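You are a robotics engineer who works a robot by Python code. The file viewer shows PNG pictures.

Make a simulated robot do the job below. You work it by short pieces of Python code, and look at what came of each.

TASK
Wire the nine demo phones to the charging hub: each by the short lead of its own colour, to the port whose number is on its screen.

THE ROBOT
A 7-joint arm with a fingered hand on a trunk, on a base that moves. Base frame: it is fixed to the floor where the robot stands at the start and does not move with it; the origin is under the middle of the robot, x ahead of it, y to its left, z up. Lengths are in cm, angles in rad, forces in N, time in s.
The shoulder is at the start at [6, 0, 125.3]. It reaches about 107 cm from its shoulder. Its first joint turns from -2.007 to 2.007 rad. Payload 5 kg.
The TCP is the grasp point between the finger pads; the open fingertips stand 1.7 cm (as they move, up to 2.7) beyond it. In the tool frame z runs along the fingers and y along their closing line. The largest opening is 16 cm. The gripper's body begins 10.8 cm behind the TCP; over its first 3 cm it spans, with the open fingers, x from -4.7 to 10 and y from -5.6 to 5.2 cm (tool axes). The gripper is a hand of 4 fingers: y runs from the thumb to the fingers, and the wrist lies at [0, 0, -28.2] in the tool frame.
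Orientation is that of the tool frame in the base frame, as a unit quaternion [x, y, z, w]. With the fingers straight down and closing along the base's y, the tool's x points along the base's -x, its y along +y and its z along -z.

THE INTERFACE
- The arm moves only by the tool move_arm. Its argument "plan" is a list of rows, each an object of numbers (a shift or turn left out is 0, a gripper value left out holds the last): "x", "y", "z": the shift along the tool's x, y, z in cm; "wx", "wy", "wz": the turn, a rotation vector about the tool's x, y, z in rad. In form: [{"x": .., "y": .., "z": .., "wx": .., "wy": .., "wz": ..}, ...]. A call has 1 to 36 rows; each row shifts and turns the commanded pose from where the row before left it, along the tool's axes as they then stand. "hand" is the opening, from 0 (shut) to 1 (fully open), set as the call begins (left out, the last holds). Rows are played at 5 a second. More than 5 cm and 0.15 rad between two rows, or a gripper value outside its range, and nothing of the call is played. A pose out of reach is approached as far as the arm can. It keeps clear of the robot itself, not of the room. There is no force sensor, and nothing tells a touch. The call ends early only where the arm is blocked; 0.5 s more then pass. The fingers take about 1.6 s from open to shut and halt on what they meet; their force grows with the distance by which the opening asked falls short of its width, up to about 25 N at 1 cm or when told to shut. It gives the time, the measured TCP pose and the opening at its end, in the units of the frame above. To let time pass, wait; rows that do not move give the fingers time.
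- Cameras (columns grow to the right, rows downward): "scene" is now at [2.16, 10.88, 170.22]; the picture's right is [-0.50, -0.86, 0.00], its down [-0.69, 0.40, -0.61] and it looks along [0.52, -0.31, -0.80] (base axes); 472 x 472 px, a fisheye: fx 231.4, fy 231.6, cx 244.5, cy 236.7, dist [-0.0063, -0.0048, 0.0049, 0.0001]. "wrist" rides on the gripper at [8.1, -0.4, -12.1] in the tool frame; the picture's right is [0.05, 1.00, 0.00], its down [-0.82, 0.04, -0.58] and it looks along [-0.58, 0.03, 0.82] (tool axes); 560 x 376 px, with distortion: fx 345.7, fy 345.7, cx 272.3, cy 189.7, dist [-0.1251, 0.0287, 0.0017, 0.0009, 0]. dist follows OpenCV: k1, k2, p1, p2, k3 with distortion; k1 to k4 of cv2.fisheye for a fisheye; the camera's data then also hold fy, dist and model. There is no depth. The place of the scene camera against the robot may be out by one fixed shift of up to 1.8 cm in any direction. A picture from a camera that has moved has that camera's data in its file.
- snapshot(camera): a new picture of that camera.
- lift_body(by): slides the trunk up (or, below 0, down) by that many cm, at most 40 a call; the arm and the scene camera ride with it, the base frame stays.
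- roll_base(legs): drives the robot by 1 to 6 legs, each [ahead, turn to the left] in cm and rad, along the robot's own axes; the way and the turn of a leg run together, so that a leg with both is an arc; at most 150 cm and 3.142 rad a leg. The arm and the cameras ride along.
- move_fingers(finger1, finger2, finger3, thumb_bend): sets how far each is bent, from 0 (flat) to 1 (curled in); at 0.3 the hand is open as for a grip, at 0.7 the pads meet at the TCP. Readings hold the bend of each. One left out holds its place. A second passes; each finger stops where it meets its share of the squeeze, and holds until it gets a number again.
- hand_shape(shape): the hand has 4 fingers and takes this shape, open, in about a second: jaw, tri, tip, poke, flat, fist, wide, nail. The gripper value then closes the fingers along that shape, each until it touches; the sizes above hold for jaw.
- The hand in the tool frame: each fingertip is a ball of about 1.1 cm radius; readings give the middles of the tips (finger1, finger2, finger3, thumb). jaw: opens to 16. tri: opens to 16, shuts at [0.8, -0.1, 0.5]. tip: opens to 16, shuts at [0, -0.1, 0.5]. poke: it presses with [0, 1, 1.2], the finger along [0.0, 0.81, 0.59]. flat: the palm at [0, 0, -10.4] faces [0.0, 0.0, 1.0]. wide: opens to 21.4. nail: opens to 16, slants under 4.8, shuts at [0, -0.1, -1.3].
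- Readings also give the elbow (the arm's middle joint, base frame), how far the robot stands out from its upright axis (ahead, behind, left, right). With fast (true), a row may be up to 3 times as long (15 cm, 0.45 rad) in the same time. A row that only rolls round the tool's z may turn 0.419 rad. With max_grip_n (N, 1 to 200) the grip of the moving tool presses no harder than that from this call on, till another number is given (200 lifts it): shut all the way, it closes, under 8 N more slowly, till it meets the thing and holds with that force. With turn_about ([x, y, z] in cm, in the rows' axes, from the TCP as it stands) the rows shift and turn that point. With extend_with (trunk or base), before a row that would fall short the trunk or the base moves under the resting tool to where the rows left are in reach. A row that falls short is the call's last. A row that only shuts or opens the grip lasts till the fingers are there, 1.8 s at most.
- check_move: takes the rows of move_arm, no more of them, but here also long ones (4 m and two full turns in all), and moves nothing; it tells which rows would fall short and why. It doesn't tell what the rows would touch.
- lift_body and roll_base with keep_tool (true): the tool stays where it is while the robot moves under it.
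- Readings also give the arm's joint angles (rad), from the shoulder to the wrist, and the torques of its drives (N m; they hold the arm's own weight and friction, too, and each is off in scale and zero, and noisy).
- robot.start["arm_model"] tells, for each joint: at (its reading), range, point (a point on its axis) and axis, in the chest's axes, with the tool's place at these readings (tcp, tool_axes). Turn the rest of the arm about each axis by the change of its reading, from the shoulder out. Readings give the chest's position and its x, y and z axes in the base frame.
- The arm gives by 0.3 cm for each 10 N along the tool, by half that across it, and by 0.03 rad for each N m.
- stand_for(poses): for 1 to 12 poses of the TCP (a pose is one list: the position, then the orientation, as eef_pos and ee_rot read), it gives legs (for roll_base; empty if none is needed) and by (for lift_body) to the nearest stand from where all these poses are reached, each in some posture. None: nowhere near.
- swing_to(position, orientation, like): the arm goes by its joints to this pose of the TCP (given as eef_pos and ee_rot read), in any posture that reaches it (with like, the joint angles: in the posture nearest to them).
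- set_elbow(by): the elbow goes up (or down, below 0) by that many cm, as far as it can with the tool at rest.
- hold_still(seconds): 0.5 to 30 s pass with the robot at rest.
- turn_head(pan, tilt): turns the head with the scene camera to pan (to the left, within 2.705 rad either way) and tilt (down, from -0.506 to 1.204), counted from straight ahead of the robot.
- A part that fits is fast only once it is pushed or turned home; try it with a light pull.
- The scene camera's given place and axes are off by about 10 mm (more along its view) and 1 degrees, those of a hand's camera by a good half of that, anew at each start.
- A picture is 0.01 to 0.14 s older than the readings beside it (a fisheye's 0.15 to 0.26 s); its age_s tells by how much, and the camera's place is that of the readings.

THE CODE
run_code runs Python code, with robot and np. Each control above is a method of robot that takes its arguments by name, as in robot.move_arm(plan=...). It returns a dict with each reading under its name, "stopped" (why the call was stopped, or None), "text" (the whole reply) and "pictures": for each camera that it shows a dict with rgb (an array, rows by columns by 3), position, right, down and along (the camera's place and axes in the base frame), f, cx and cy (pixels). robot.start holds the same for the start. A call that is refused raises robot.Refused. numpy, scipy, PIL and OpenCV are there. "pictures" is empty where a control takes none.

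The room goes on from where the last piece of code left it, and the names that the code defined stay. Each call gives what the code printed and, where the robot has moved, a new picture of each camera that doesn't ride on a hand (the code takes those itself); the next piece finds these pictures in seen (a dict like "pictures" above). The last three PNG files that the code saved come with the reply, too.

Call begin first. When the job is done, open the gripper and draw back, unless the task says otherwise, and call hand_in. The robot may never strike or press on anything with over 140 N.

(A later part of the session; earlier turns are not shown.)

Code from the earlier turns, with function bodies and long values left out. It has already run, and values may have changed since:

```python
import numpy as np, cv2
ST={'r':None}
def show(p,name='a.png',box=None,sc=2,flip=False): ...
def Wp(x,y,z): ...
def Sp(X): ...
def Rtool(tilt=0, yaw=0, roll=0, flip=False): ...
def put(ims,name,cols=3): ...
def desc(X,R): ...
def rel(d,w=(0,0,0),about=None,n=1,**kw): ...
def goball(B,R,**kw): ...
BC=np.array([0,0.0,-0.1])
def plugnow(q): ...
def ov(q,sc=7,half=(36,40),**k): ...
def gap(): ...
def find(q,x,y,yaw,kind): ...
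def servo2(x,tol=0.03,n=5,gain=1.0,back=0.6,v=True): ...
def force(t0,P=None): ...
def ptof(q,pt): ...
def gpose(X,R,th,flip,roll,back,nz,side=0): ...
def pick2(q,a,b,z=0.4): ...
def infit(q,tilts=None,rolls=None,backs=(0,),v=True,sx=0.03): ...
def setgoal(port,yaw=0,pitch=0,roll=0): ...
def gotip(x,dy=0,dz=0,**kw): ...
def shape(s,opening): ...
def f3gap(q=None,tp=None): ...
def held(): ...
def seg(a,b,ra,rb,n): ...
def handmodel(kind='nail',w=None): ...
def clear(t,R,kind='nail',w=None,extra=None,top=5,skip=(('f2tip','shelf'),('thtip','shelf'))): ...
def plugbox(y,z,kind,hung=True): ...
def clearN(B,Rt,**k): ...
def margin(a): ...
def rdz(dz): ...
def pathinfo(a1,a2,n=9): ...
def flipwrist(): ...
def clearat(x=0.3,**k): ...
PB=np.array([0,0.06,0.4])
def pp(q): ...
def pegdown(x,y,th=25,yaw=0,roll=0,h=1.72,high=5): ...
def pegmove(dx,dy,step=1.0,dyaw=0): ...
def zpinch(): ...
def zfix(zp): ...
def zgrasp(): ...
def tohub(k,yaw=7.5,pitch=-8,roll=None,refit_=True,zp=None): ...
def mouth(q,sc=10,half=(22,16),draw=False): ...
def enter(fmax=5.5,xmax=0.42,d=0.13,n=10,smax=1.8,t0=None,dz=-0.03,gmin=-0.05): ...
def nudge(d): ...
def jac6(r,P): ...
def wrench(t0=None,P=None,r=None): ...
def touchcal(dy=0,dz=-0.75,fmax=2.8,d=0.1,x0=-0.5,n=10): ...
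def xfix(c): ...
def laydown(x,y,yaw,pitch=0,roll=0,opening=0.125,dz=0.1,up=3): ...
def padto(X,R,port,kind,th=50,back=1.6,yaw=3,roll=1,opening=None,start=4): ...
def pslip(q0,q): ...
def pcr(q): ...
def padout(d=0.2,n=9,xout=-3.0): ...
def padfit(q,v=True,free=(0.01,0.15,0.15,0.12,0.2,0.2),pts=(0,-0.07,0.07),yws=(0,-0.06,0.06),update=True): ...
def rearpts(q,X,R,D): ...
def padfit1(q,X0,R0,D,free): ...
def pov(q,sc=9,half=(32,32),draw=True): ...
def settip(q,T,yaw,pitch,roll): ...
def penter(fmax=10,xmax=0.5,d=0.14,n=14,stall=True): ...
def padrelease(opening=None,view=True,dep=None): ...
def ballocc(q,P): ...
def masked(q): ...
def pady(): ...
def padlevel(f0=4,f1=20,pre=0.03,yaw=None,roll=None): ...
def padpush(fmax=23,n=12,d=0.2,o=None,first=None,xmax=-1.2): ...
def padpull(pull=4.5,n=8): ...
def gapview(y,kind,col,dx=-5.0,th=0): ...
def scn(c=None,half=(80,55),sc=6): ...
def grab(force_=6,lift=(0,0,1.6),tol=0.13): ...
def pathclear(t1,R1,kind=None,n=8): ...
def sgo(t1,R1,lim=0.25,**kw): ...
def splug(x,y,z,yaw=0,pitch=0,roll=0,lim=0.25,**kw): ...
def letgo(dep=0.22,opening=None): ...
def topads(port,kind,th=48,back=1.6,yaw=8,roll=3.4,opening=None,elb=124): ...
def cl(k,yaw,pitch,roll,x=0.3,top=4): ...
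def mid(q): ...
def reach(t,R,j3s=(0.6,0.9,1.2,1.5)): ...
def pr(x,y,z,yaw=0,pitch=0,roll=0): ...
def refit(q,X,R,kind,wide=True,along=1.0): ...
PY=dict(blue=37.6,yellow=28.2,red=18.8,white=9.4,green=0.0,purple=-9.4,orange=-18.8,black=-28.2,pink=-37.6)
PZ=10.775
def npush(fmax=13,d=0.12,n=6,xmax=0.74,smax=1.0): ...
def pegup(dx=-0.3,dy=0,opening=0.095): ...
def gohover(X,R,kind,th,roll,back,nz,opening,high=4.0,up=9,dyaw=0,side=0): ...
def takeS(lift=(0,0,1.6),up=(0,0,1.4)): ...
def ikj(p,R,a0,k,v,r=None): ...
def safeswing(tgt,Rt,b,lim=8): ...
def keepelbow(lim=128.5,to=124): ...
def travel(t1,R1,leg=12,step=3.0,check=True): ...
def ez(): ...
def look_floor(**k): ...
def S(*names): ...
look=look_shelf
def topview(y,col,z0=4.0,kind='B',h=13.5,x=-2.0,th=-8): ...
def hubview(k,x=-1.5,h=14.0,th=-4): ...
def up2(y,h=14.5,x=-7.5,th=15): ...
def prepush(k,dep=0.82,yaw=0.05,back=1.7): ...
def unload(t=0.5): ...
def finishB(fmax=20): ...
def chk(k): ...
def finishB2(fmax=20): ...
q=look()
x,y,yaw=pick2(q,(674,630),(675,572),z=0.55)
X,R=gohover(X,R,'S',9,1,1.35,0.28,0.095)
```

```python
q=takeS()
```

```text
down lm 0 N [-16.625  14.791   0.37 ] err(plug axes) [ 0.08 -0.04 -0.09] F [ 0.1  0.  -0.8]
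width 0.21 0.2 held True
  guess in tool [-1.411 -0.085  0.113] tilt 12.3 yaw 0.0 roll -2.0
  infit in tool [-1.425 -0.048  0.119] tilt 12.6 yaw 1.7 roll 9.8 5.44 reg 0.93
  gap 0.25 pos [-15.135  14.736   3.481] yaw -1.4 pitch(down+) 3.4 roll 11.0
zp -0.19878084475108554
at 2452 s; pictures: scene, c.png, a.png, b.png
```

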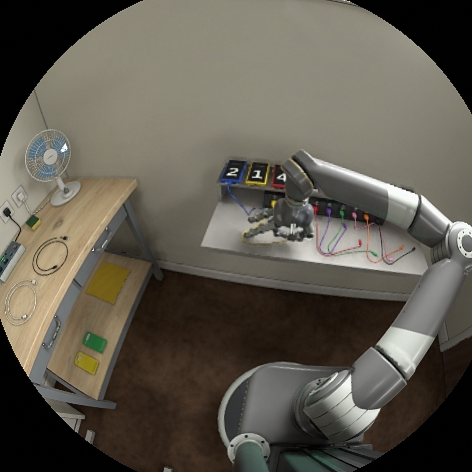

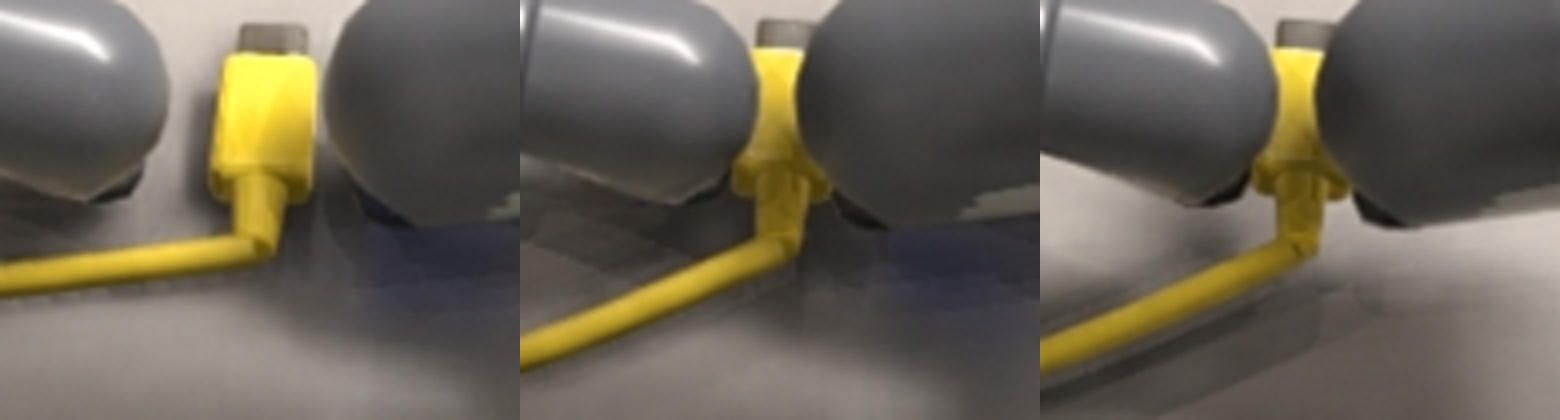

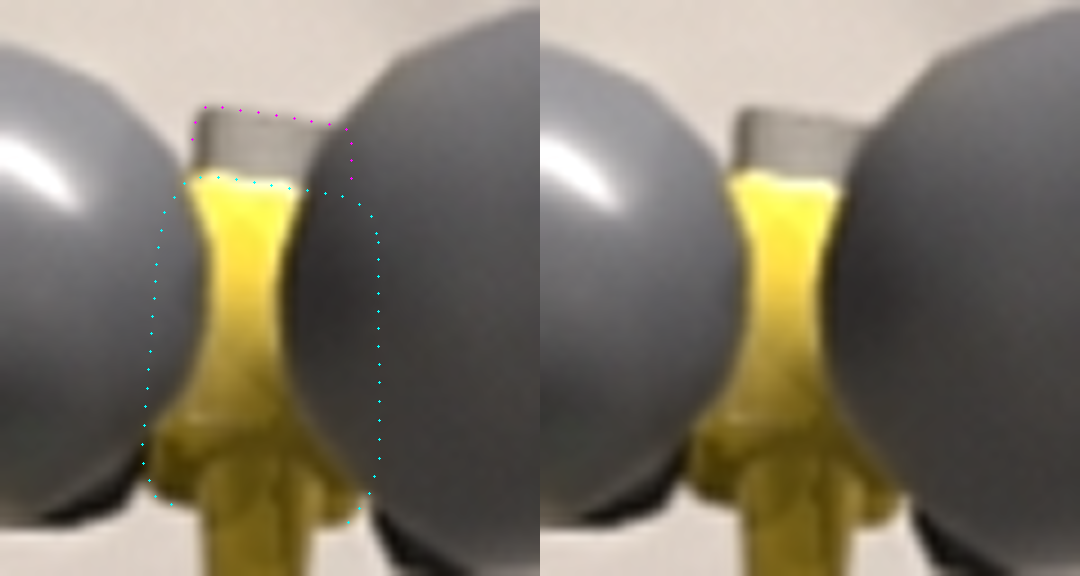

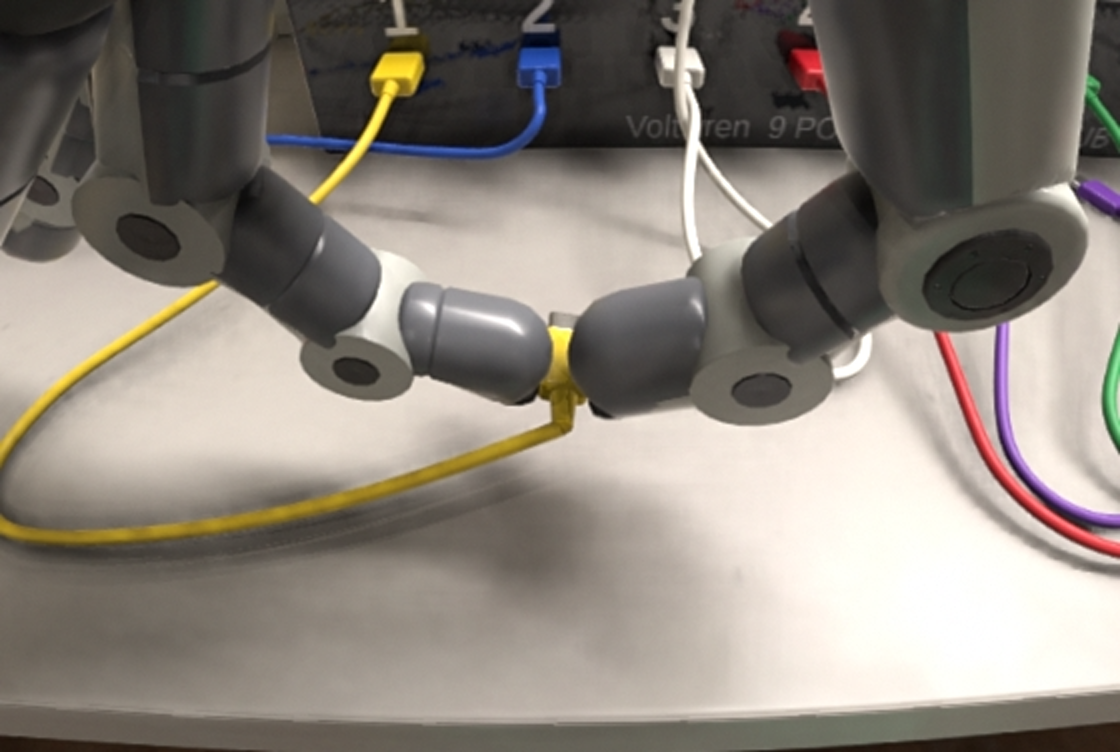

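```python
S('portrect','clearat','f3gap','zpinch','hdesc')
for yaw in (0.5,4,7):
  for pt in (-4,0,4):
    for ro in (5,8,11):
        setgoal((PY['yellow'],PZ),yaw,pt,ro); print(yaw,pt,ro,clearat(0.25)[:3])
```

```text
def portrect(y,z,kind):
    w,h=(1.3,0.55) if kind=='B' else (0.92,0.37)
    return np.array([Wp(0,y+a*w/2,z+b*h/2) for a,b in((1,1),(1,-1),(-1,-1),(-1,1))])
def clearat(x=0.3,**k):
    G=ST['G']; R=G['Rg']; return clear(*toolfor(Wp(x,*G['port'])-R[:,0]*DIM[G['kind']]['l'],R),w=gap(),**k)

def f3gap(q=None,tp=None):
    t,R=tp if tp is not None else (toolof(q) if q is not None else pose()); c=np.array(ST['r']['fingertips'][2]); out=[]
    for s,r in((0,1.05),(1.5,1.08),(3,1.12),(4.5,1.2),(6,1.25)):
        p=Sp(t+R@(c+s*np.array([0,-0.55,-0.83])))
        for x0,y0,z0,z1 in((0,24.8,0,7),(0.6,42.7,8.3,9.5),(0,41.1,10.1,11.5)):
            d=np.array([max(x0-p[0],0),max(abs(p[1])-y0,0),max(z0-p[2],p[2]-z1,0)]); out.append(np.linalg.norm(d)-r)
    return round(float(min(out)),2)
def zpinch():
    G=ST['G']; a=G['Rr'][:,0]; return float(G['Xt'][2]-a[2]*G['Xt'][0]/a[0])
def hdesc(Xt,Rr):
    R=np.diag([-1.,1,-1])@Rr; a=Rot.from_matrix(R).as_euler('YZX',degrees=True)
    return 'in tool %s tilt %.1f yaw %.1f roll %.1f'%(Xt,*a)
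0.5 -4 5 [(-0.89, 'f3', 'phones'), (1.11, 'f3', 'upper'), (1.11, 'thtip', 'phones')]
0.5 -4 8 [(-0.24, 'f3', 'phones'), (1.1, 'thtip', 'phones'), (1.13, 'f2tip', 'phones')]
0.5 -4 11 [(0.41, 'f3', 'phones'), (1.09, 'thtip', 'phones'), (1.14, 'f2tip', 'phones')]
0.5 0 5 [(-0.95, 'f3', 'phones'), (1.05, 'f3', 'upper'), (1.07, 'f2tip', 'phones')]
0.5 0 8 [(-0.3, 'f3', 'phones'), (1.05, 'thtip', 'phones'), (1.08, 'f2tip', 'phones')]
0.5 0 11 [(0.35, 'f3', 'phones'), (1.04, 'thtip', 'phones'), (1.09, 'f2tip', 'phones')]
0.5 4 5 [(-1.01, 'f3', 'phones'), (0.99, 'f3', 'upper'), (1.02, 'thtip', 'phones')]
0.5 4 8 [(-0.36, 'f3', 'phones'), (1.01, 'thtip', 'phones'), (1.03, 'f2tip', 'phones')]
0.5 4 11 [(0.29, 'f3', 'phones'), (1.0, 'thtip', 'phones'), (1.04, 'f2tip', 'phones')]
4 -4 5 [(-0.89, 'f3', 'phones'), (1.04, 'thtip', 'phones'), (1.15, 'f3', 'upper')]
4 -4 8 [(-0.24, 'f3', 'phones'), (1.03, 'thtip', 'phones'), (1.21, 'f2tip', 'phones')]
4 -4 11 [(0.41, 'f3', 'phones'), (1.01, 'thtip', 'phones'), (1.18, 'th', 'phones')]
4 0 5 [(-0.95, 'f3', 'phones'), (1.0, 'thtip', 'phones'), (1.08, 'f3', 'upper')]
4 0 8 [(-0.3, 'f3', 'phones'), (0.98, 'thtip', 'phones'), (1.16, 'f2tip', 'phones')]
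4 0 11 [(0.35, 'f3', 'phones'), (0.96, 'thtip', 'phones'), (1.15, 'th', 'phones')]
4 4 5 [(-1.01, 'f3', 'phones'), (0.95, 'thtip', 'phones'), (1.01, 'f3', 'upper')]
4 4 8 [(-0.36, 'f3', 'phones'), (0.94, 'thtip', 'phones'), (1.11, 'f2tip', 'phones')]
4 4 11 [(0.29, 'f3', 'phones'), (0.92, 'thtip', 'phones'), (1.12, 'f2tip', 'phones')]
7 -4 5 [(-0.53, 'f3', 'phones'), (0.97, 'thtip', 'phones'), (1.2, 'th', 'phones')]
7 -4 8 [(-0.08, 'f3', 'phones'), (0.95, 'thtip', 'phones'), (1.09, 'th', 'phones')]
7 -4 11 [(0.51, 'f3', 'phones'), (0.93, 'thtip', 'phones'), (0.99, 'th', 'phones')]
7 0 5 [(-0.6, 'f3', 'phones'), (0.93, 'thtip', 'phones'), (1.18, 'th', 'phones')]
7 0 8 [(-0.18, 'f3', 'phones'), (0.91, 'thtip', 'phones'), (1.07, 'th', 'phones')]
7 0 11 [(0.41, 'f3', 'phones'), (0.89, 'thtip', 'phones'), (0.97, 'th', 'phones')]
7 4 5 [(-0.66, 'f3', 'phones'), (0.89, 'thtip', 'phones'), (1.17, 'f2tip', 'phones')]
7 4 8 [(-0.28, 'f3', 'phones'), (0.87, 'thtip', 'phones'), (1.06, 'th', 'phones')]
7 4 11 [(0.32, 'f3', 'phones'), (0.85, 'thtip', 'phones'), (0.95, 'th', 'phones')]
at 2452 s; pictures: none, as the robot has not moved
```

```python
splug(-14,18,9,0,0,11,step=2); splug(-10,25,13,3,-4,11,step=2); splug(-6,28.2,12,5,-4,10.5,step=2)
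setgoal((PY['yellow'],PZ),5.5,-4,10); print(clearat(0.25))
gotip(-2.5,dz=0.3); q=look(); infit(q); print(q['nlm'],desc(*plugnow(q)),gap(),f3gap(q))
put([ov(q,sc=9,half=(30,36)),ov(q,sc=9,half=(30,36),draw=False)],'a.png'); show(q,'b.png',flip=True)
```

```text
[(0.21, 'f3', 'phones'), (0.98, 'thtip', 'phones'), (1.12, 'th', 'phones'), (1.25, 'f2tip', 'phones'), (1.64, 'f2', 'phones')]
  infit in tool [-1.42  -0.041  0.108] tilt 11.4 yaw 2.4 roll 10.5 3.98 reg 0.89
6 pos [-3.063 28.097 11.206] yaw 5.9 pitch(down+) -5.1 roll 10.6 0.36 2.35
at 2456 s; pictures: scene, a.png, b.png
```

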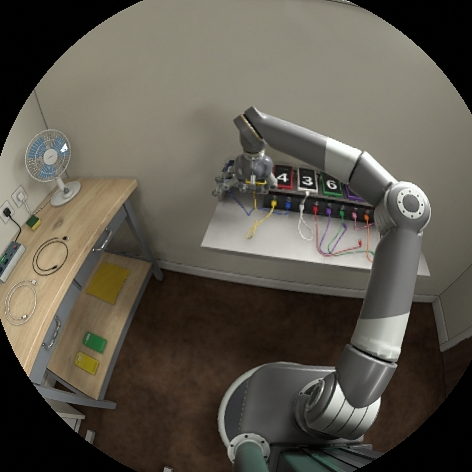

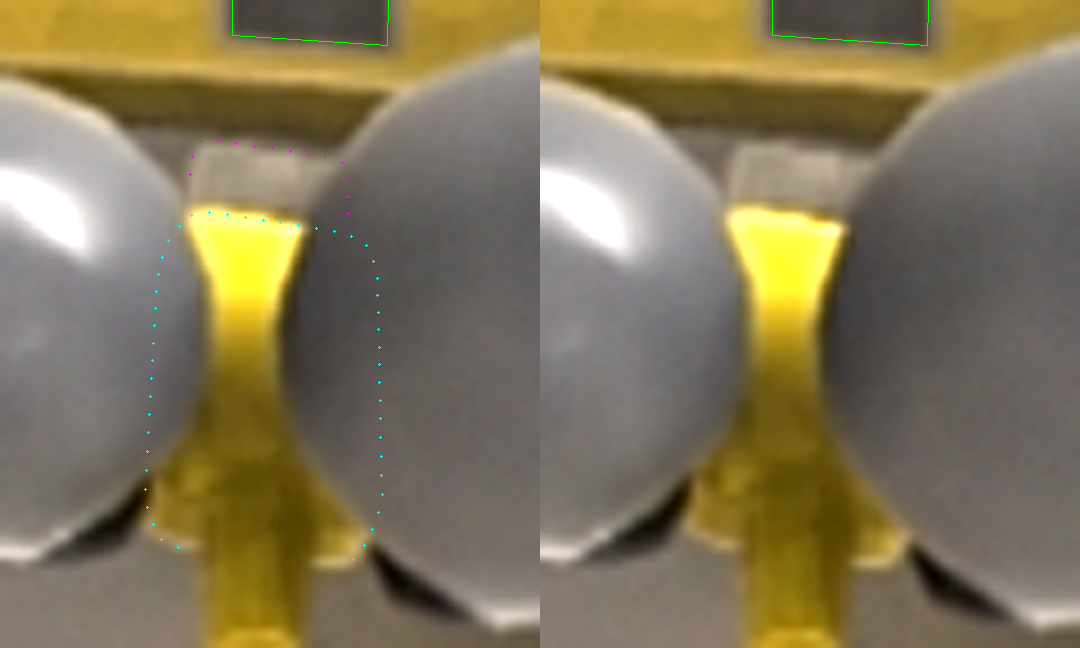

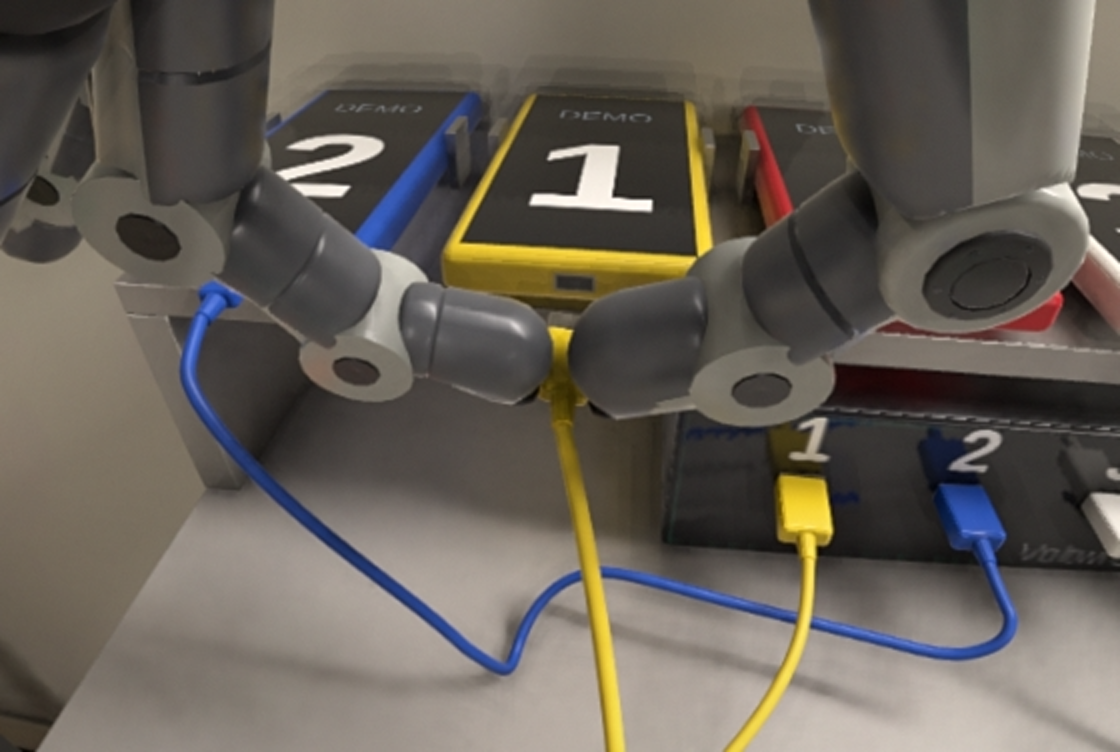

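```python
setgoal((PY['yellow'],PZ),6,-4,10); print(clearat(0.25))
c=touchcal(dy=-1.15,dz=0,fmax=2.5); xfix(c)
gotip(-0.9); q=servo2(-0.3,tol=.04,n=5); print(f3gap(q))
put([ov(q,sc=9,half=(30,36)),ov(q,sc=9,half=(30,36),draw=False)],'a.png'); show(q,'b.png',flip=True)
```

```text
[(0.03, 'f3', 'phones'), (0.96, 'thtip', 'phones'), (1.12, 'th', 'phones'), (1.22, 'f2tip', 'phones'), (1.58, 'f2', 'phones')]
 touch lm 6 tip [-0.375 27.099 10.679] corner -0.324 F [-0.1  0.3 -0.3] f3 0.41
 touch lm 5 tip [-0.327 27.006 10.639] corner -0.276 F [ 0.   0.3 -0.3] f3 0.38
 touch lm 6 tip [-0.255 27.035 10.641] corner -0.203 F [-0.2  0.3 -0.1] f3 0.32
 touch lm 5 tip [-0.149 27.035 10.692] corner -0.097 F [ 2.8 -0.7 -0. ] f3 0.33
 touch lm 5 tip [-0.149 27.037 10.69 ] corner -0.097 F [ 2.6 -0.6  0.2] f3 0.33
  xfix in tool [-1.496 -0.037  0.199] tilt 11.4 yaw 2.4 roll 10.5 zp -0.10
  servo 0 lm 6 tip [-0.959 28.193 10.703] rot [ 0.1 -0.3  0.1]
  servo 1 lm 7 tip [-0.369 28.185 10.746] rot [ 0.  -0.3  0.1]
0.5
at 2462 s; pictures: scene, a.png, b.png
```

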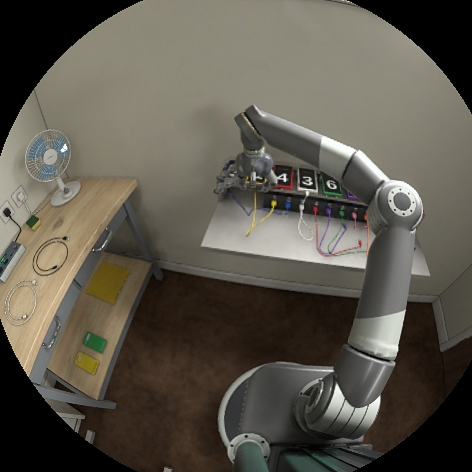

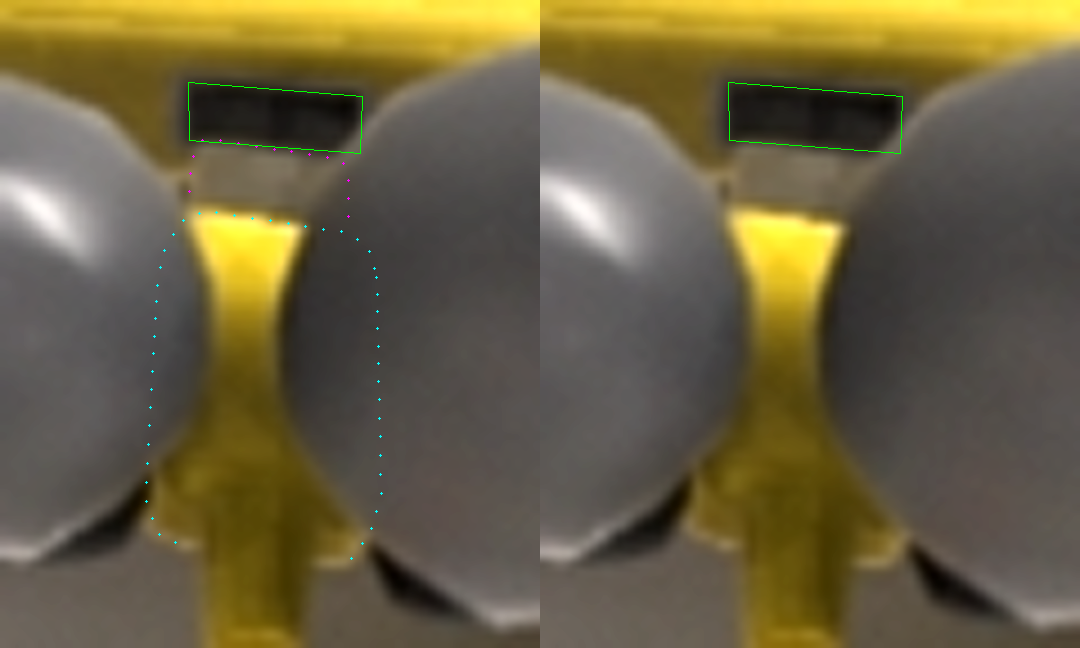

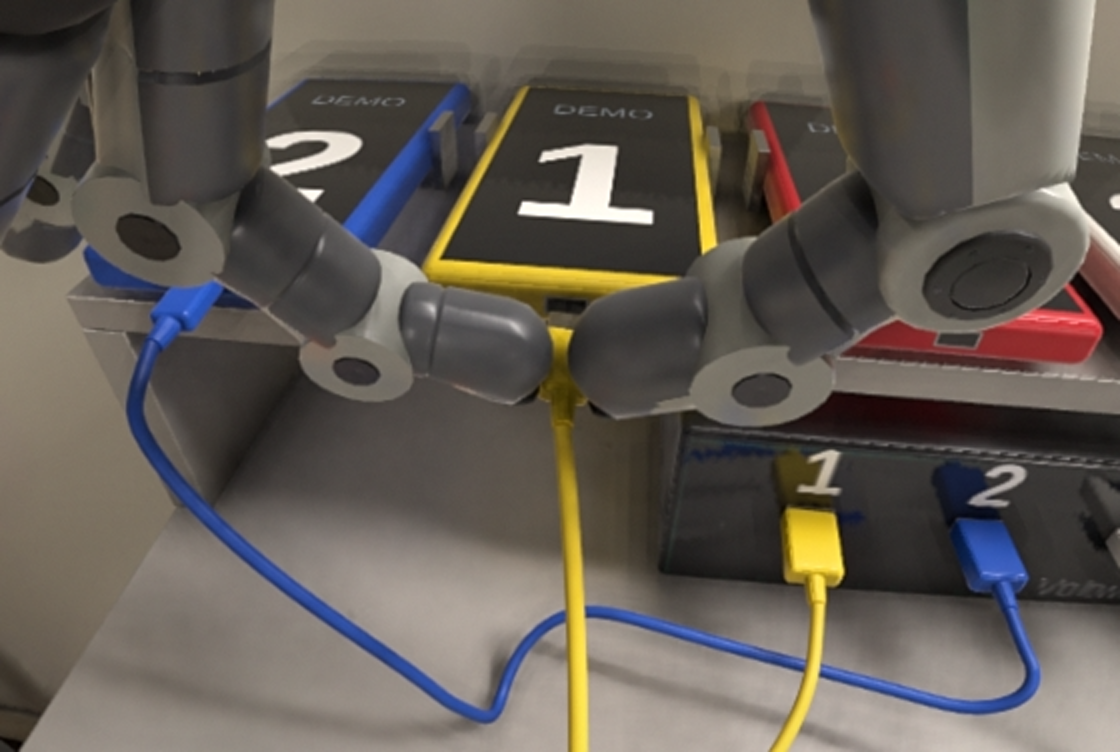

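```python
q=enter(fmax=6.0,xmax=0.66,dz=0,gmin=-0.1,d=0.12); show(q,'b.png',flip=True)
```

```text
enter lm 6 tip [-0.144 28.227 10.698] F [-0.   0.1 -0.4] slip [-0.   0.1  1. ] f3 0.34
 enter lm 5 tip [-0.063 28.245 10.716] F [ 0.4  0.2 -0.6] slip [-0.   0.1  1. ] f3 0.33
 enter lm 5 tip [-0.02  28.262 10.722] F [ 2.   0.6 -0.7] slip [-0.1  0.   1. ] f3 0.31
 enter lm 5 tip [-0.008 28.255 10.734] F [ 5.7  0.4 -0.5] slip [0.2 0.  1. ] f3 0.33
 enter lm 6 tip [-0.008 28.26  10.737] F [ 5.7 -0.1  0.6] slip [0.  0.1 1. ] f3 0.33
 enter lm 6 tip [ 0.238 28.273 10.747] F [ 5.  -1.5 -0.5] slip [-0.4 -1.4  0.9] f3 0.25
 enter lm 6 tip [ 0.345 28.25  10.734] F [ 4.9 -0.3  1.8] slip [ 0.  -2.5  0.7] f3 0.21
at 2466 s; pictures: scene, a.png, b.png
```

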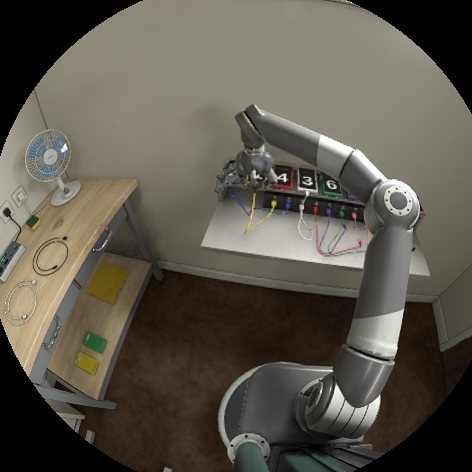

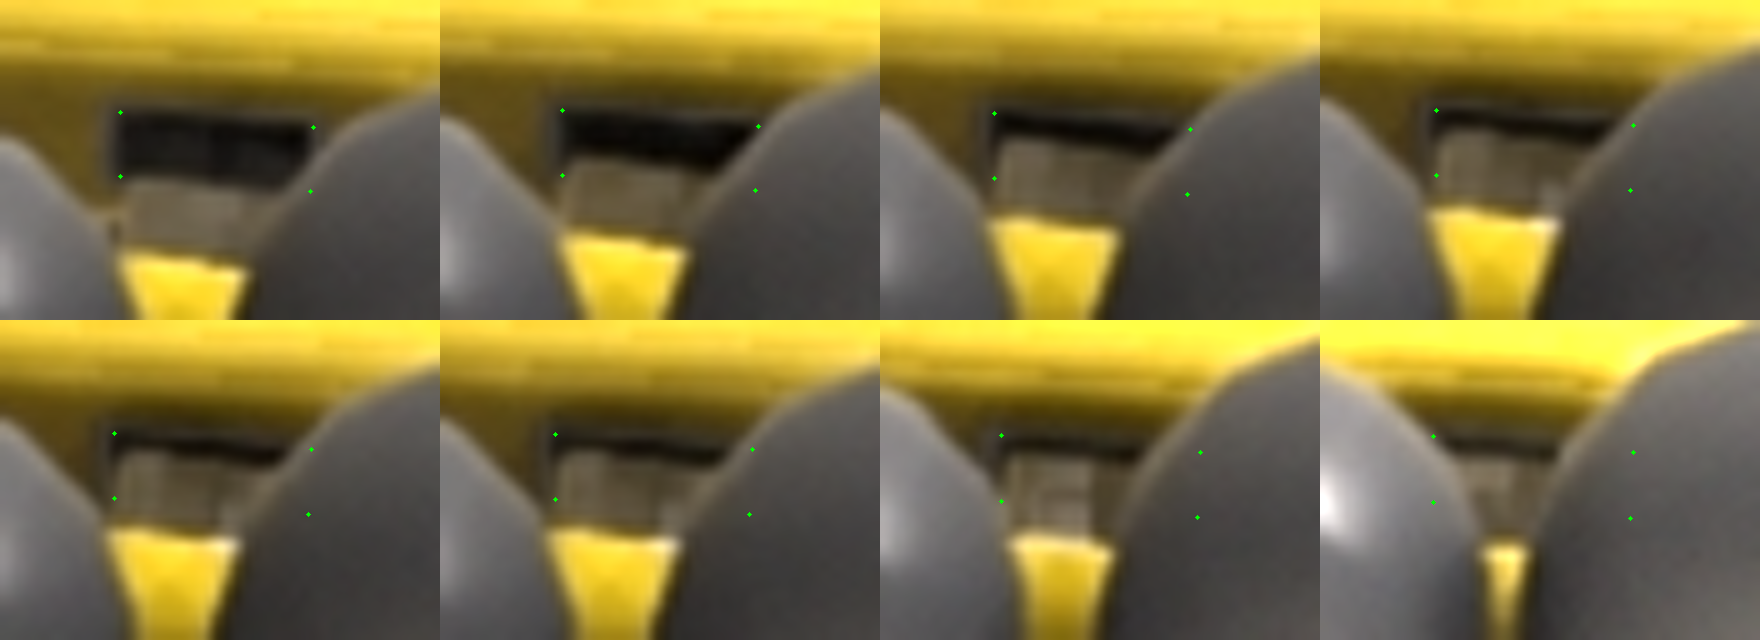

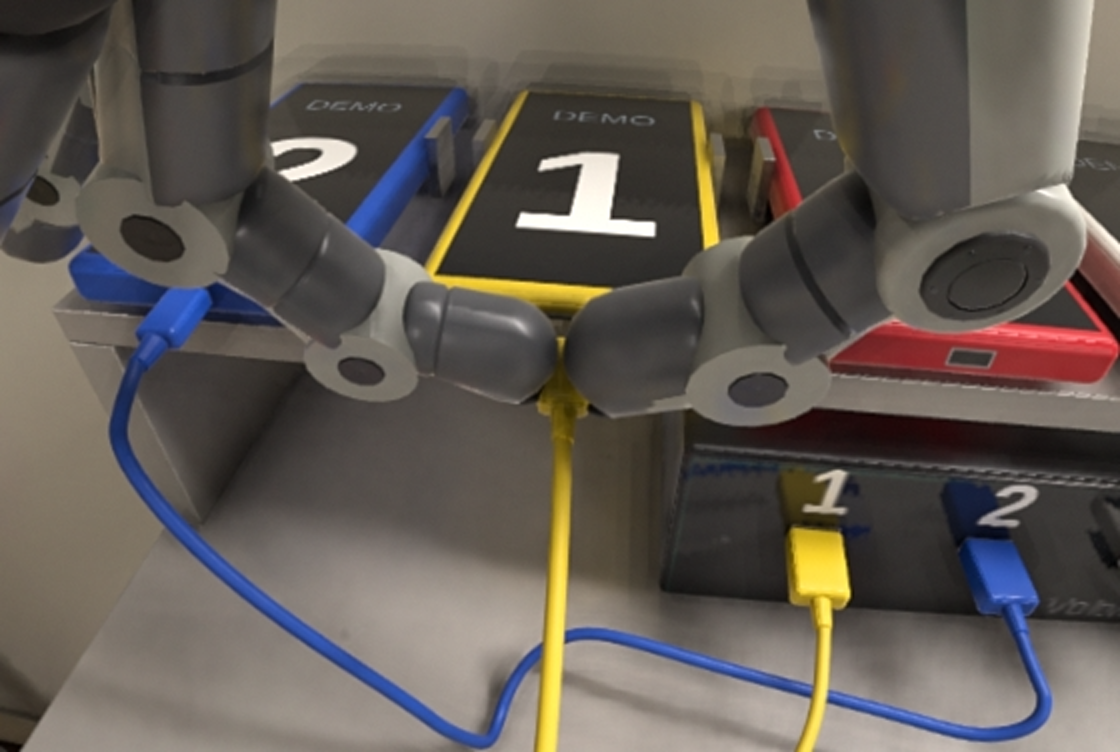

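```python
print(gap(),ST['r']['fingertips'],ST['r']['bend'])
rel((-0.35,0,0)); rel((-0.8,0,0)); q=look(); print(gap(),ST['r']['fingertips'])
put([ov(q,sc=9,half=(30,36)),ov(q,sc=9,half=(30,36),draw=False)],'a.png'); show(q,'b.png',flip=True)
```

```text
0.02 [[3.07, 12.61, -1.54], [0.06, 0.93, -1.2], [-2.99, 12.58, -1.62], [-0.03, -1.39, -1.41]] [0.01, 0.75, 0.0, 0.61]
-0.4 [[3.07, 12.61, -1.54], [0.06, 0.39, -1.7], [-2.99, 12.58, -1.62], [-0.04, -1.51, -1.15]]
at 2468 s; pictures: scene, a.png, b.png
```

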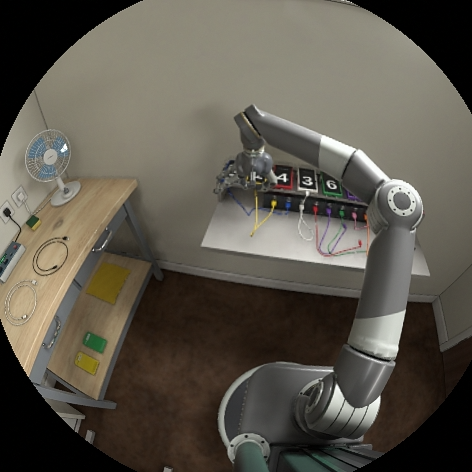

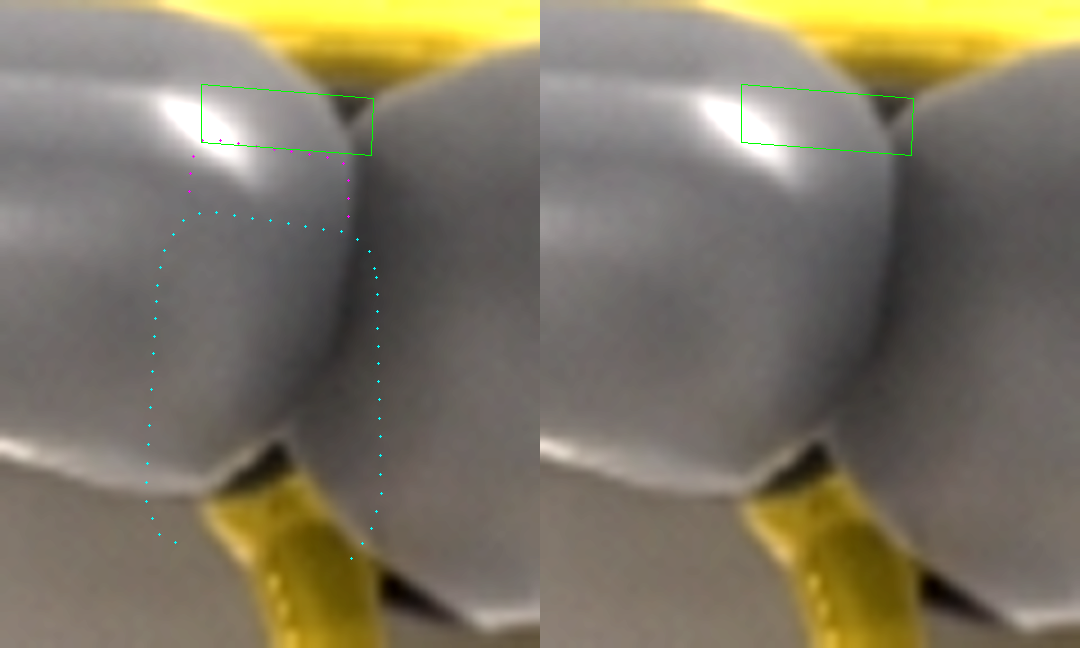

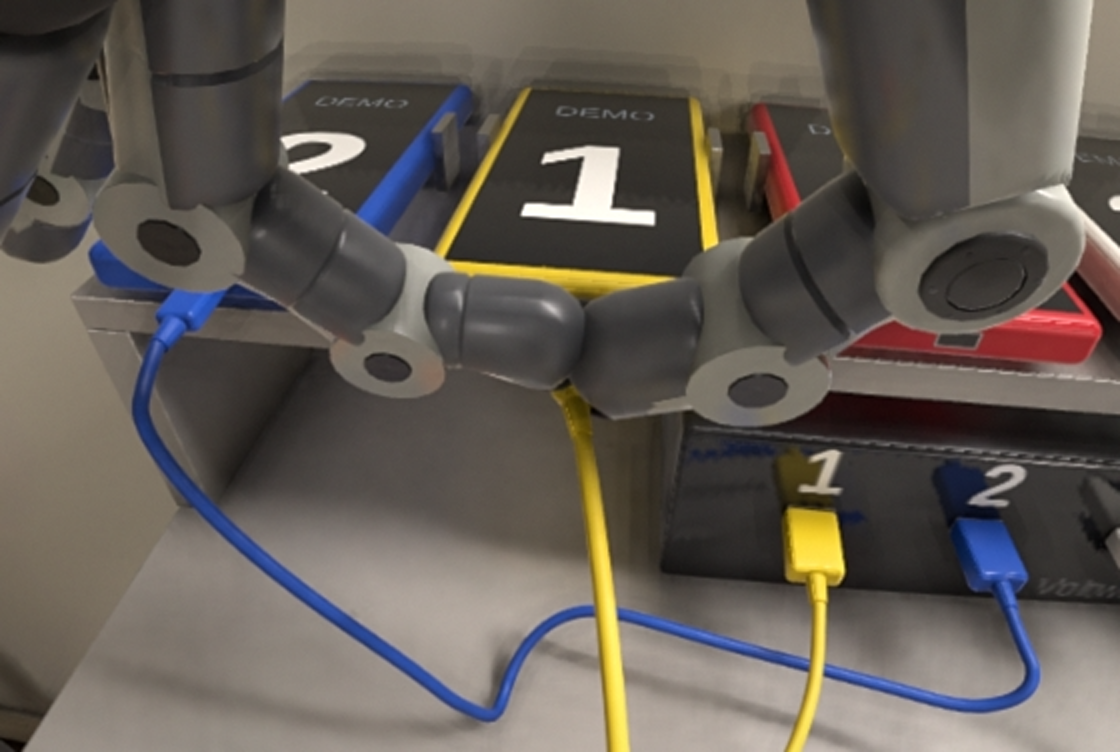

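```python
Rt=Rtool(np.radians(12),0,np.radians(1))
goball(Wp(-8,26.5,9),Rt,step=1.5); goball(Wp(-15,19,3.5),Rt,step=1.5); q1=look(); goball(Wp(-16,18,1.0),Rt,step=1); q2=look()
print(gap()); show(q2,'a.png',flip=True)
shape('nail',0.095); rel((0,0,4),n=2); q=look(); show(q,'b.png',flip=True)
```

```text
-0.4
at 2477 s; pictures: scene, a.png, b.png
```

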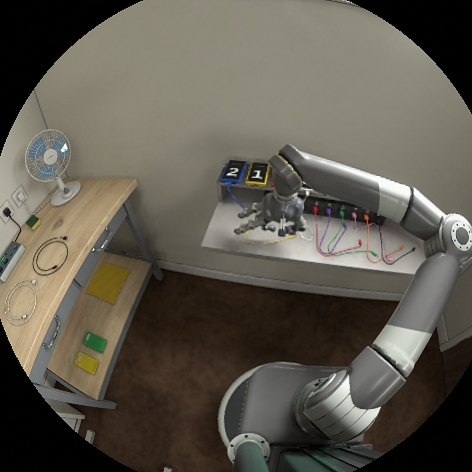

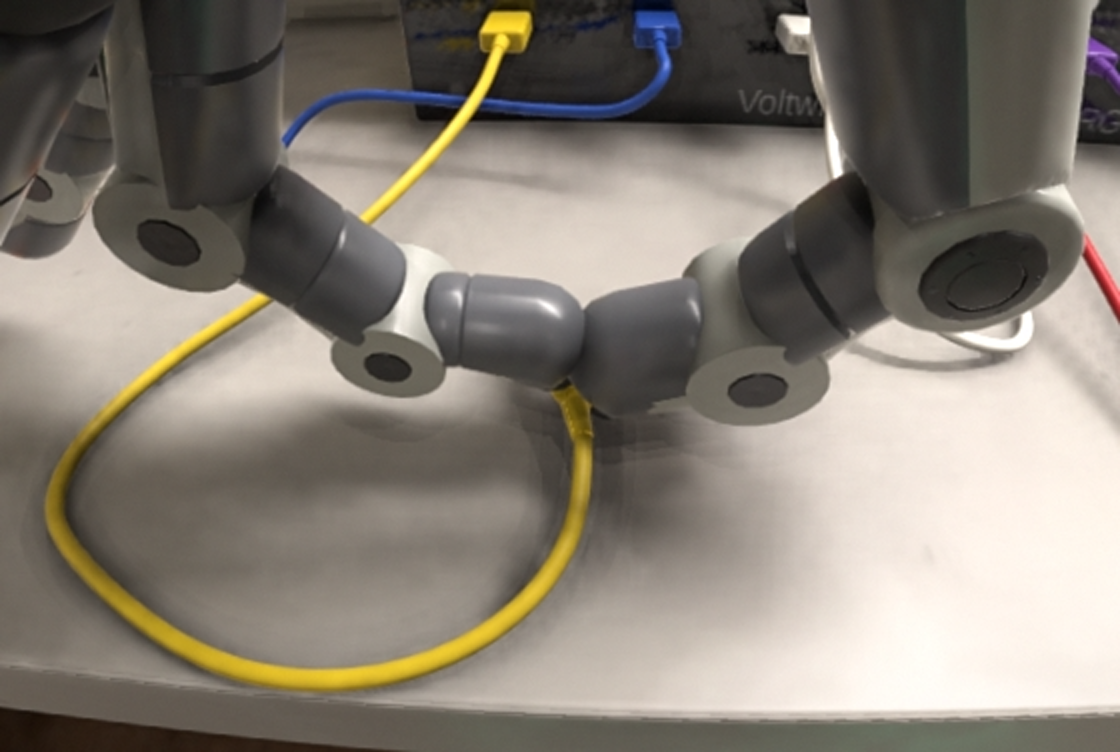

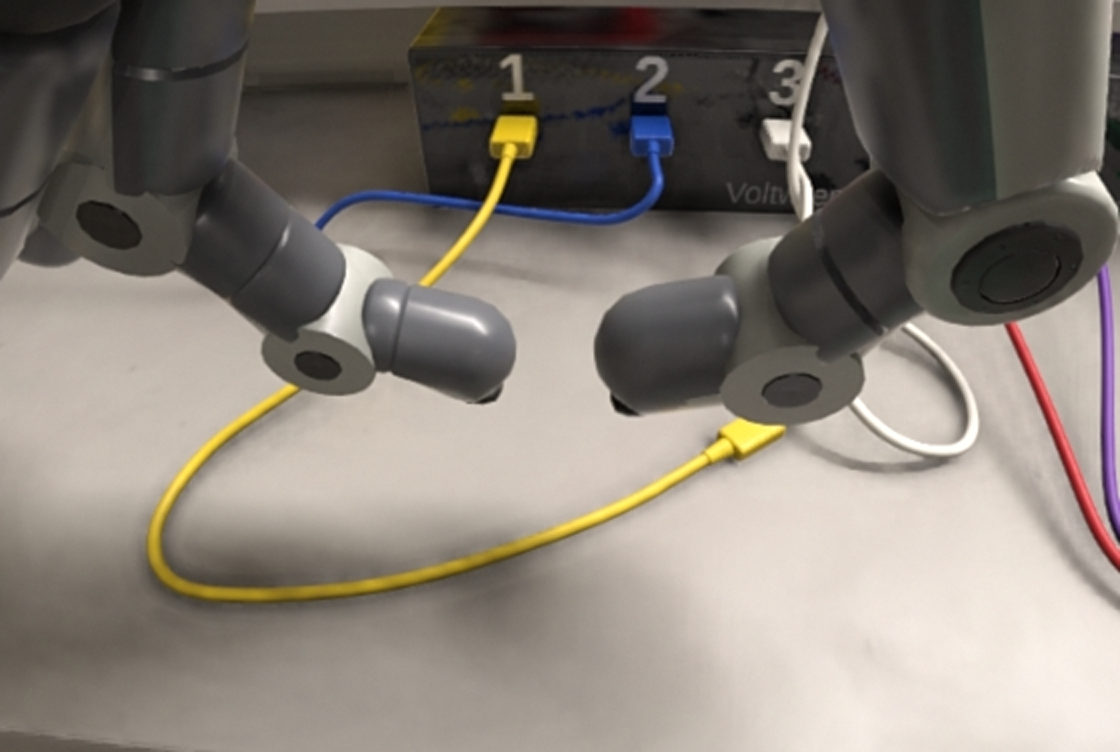

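```python
goball(Wp(-14,13,8),Rtool(np.radians(3),np.radians(-15),0)); q=look(); show(q,'b.png',flip=True)
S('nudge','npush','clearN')
```

```text
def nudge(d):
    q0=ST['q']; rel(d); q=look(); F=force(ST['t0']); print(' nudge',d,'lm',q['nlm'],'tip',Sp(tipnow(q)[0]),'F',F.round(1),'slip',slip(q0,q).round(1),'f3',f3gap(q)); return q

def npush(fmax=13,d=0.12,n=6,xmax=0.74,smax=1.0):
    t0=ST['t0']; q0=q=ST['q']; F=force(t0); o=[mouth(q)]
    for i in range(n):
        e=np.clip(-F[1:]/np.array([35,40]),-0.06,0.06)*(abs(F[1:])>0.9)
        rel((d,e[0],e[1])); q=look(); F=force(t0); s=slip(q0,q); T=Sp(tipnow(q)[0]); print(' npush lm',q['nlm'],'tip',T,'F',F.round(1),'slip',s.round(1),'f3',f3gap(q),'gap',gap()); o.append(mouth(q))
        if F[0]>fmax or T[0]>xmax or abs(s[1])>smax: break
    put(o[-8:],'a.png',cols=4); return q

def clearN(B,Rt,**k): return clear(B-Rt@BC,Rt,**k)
at 2478 s; pictures: scene, b.png
```

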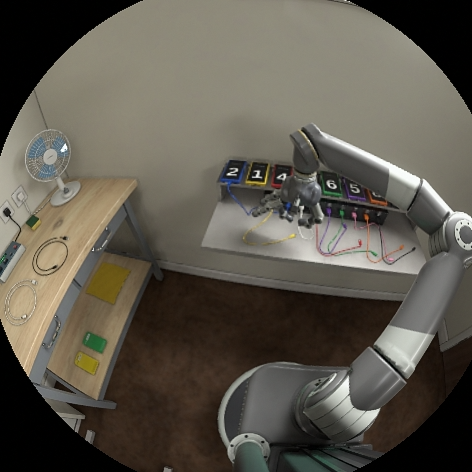

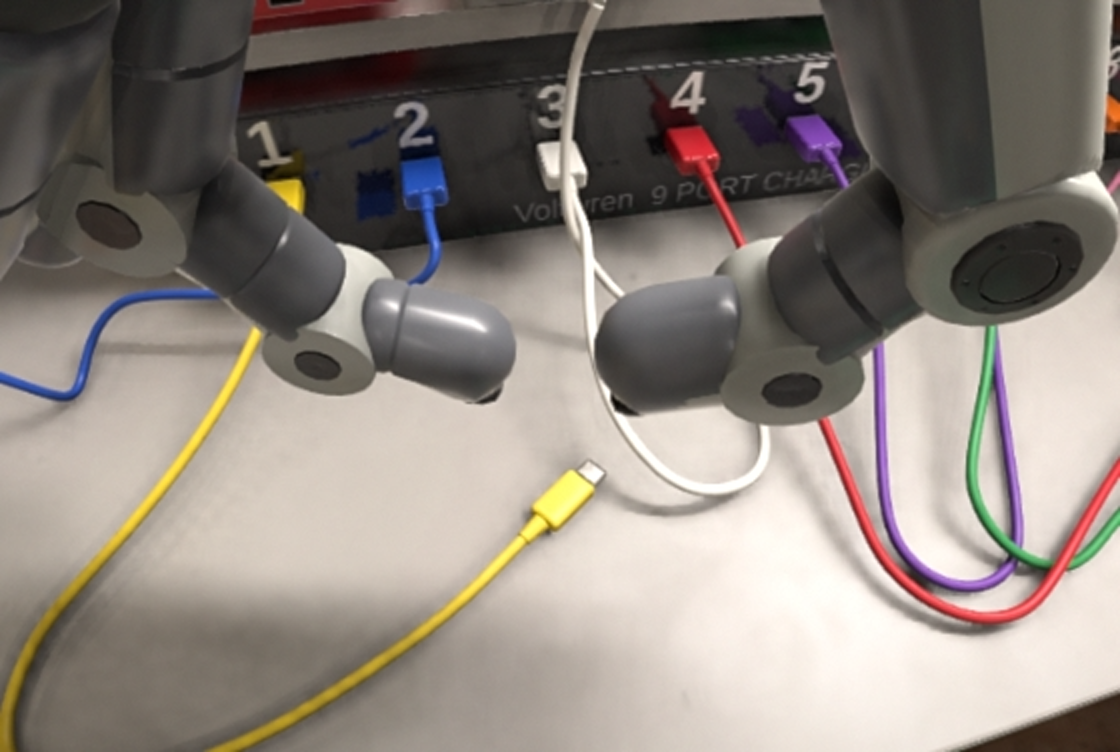

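```python
x,y,yaw=pick2(q,(543,520),(583,478),z=0.55); X,R=find(q,x,y,yaw,'S')
sk=[(a,'shelf') for a in('f2tip','thtip')]
for dyw in (0,10,20,30):
    ST['G']=dict(kind='S',dyaw=dyw); B,Rt=gpose(X,R,9,False,1,1.35,0.5)
    t=B-Rt@BC; print(dyw,Sp(t+Rt@np.array([-3,12.5,-1.5])),[clearN(B+[0,0,h],Rt,w=1.5,top=2,skip=sk) for h in (0,2,4)])
```

```text
found pos [-12.326  12.188   0.307] yaw -48.9 pitch(down+) 10.6 roll 0.2 6.53
0 [-2.012 19.327  2.57 ] [[(0.21, 'f3', 'H1'), (0.53, 'f1', 'shelf')], [(-0.23, 'f3', 'H1'), (0.23, 'f3', 'H1r')], [(1.03, 'f3', 'hub'), (1.25, 'f3', 'H1')]]
10 [-3.246 21.179  2.57 ] [[(-0.51, 'f3', 'H1r'), (0.42, 'f3', 'H1')], [(-0.83, 'f3', 'H1r'), (-0.09, 'f3', 'H1')], [(1.17, 'f3', 'H1r'), (1.31, 'f3', 'H1')]]
20 [-4.781 22.789  2.57 ] [[(0.53, 'f1', 'shelf'), (1.09, 'f3', 'H1r')], [(1.1, 'f3', 'H1r'), (1.68, 'f3', 'H1')], [(2.03, 'f3', 'H1r'), (2.43, 'f3', 'H1')]]
30 [-6.574 24.107  2.57 ] [[(0.53, 'f1', 'shelf'), (1.12, 'th', 'shelf')], [(2.53, 'f1', 'shelf'), (3.12, 'th', 'shelf')], [(3.81, 'f3', 'H1r'), (4.32, 'f3', 'H1')]]
at 2478 s; pictures: none, as the robot has not moved
```

```python
q=pegdown(-13.2,17.0,th=20,yaw=0,h=1.64,high=5); show(q,'a.png',flip=True)
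q=pegmove(-2.5,-1.3,step=0.6); show(q,'b.png',flip=True)
q=pegmove(-2.0,-1.0,step=0.6); show(q,'c.png',flip=True)
```

```text
peg 3 [-13.259  16.981   2.063] [ 0.1  0.3 -0.6]
 peg 4 [-13.246  17.042   1.725] [-0.9  0.   0.4]
 peg 2 [-15.606  15.761   1.62 ] [ 0.2  0.8 -1.9]
 peg 3 [-17.732  14.74    1.654] [ 0.6  0.5 -3.5]
at 2486 s; pictures: scene, a.png, b.png, c.png
```

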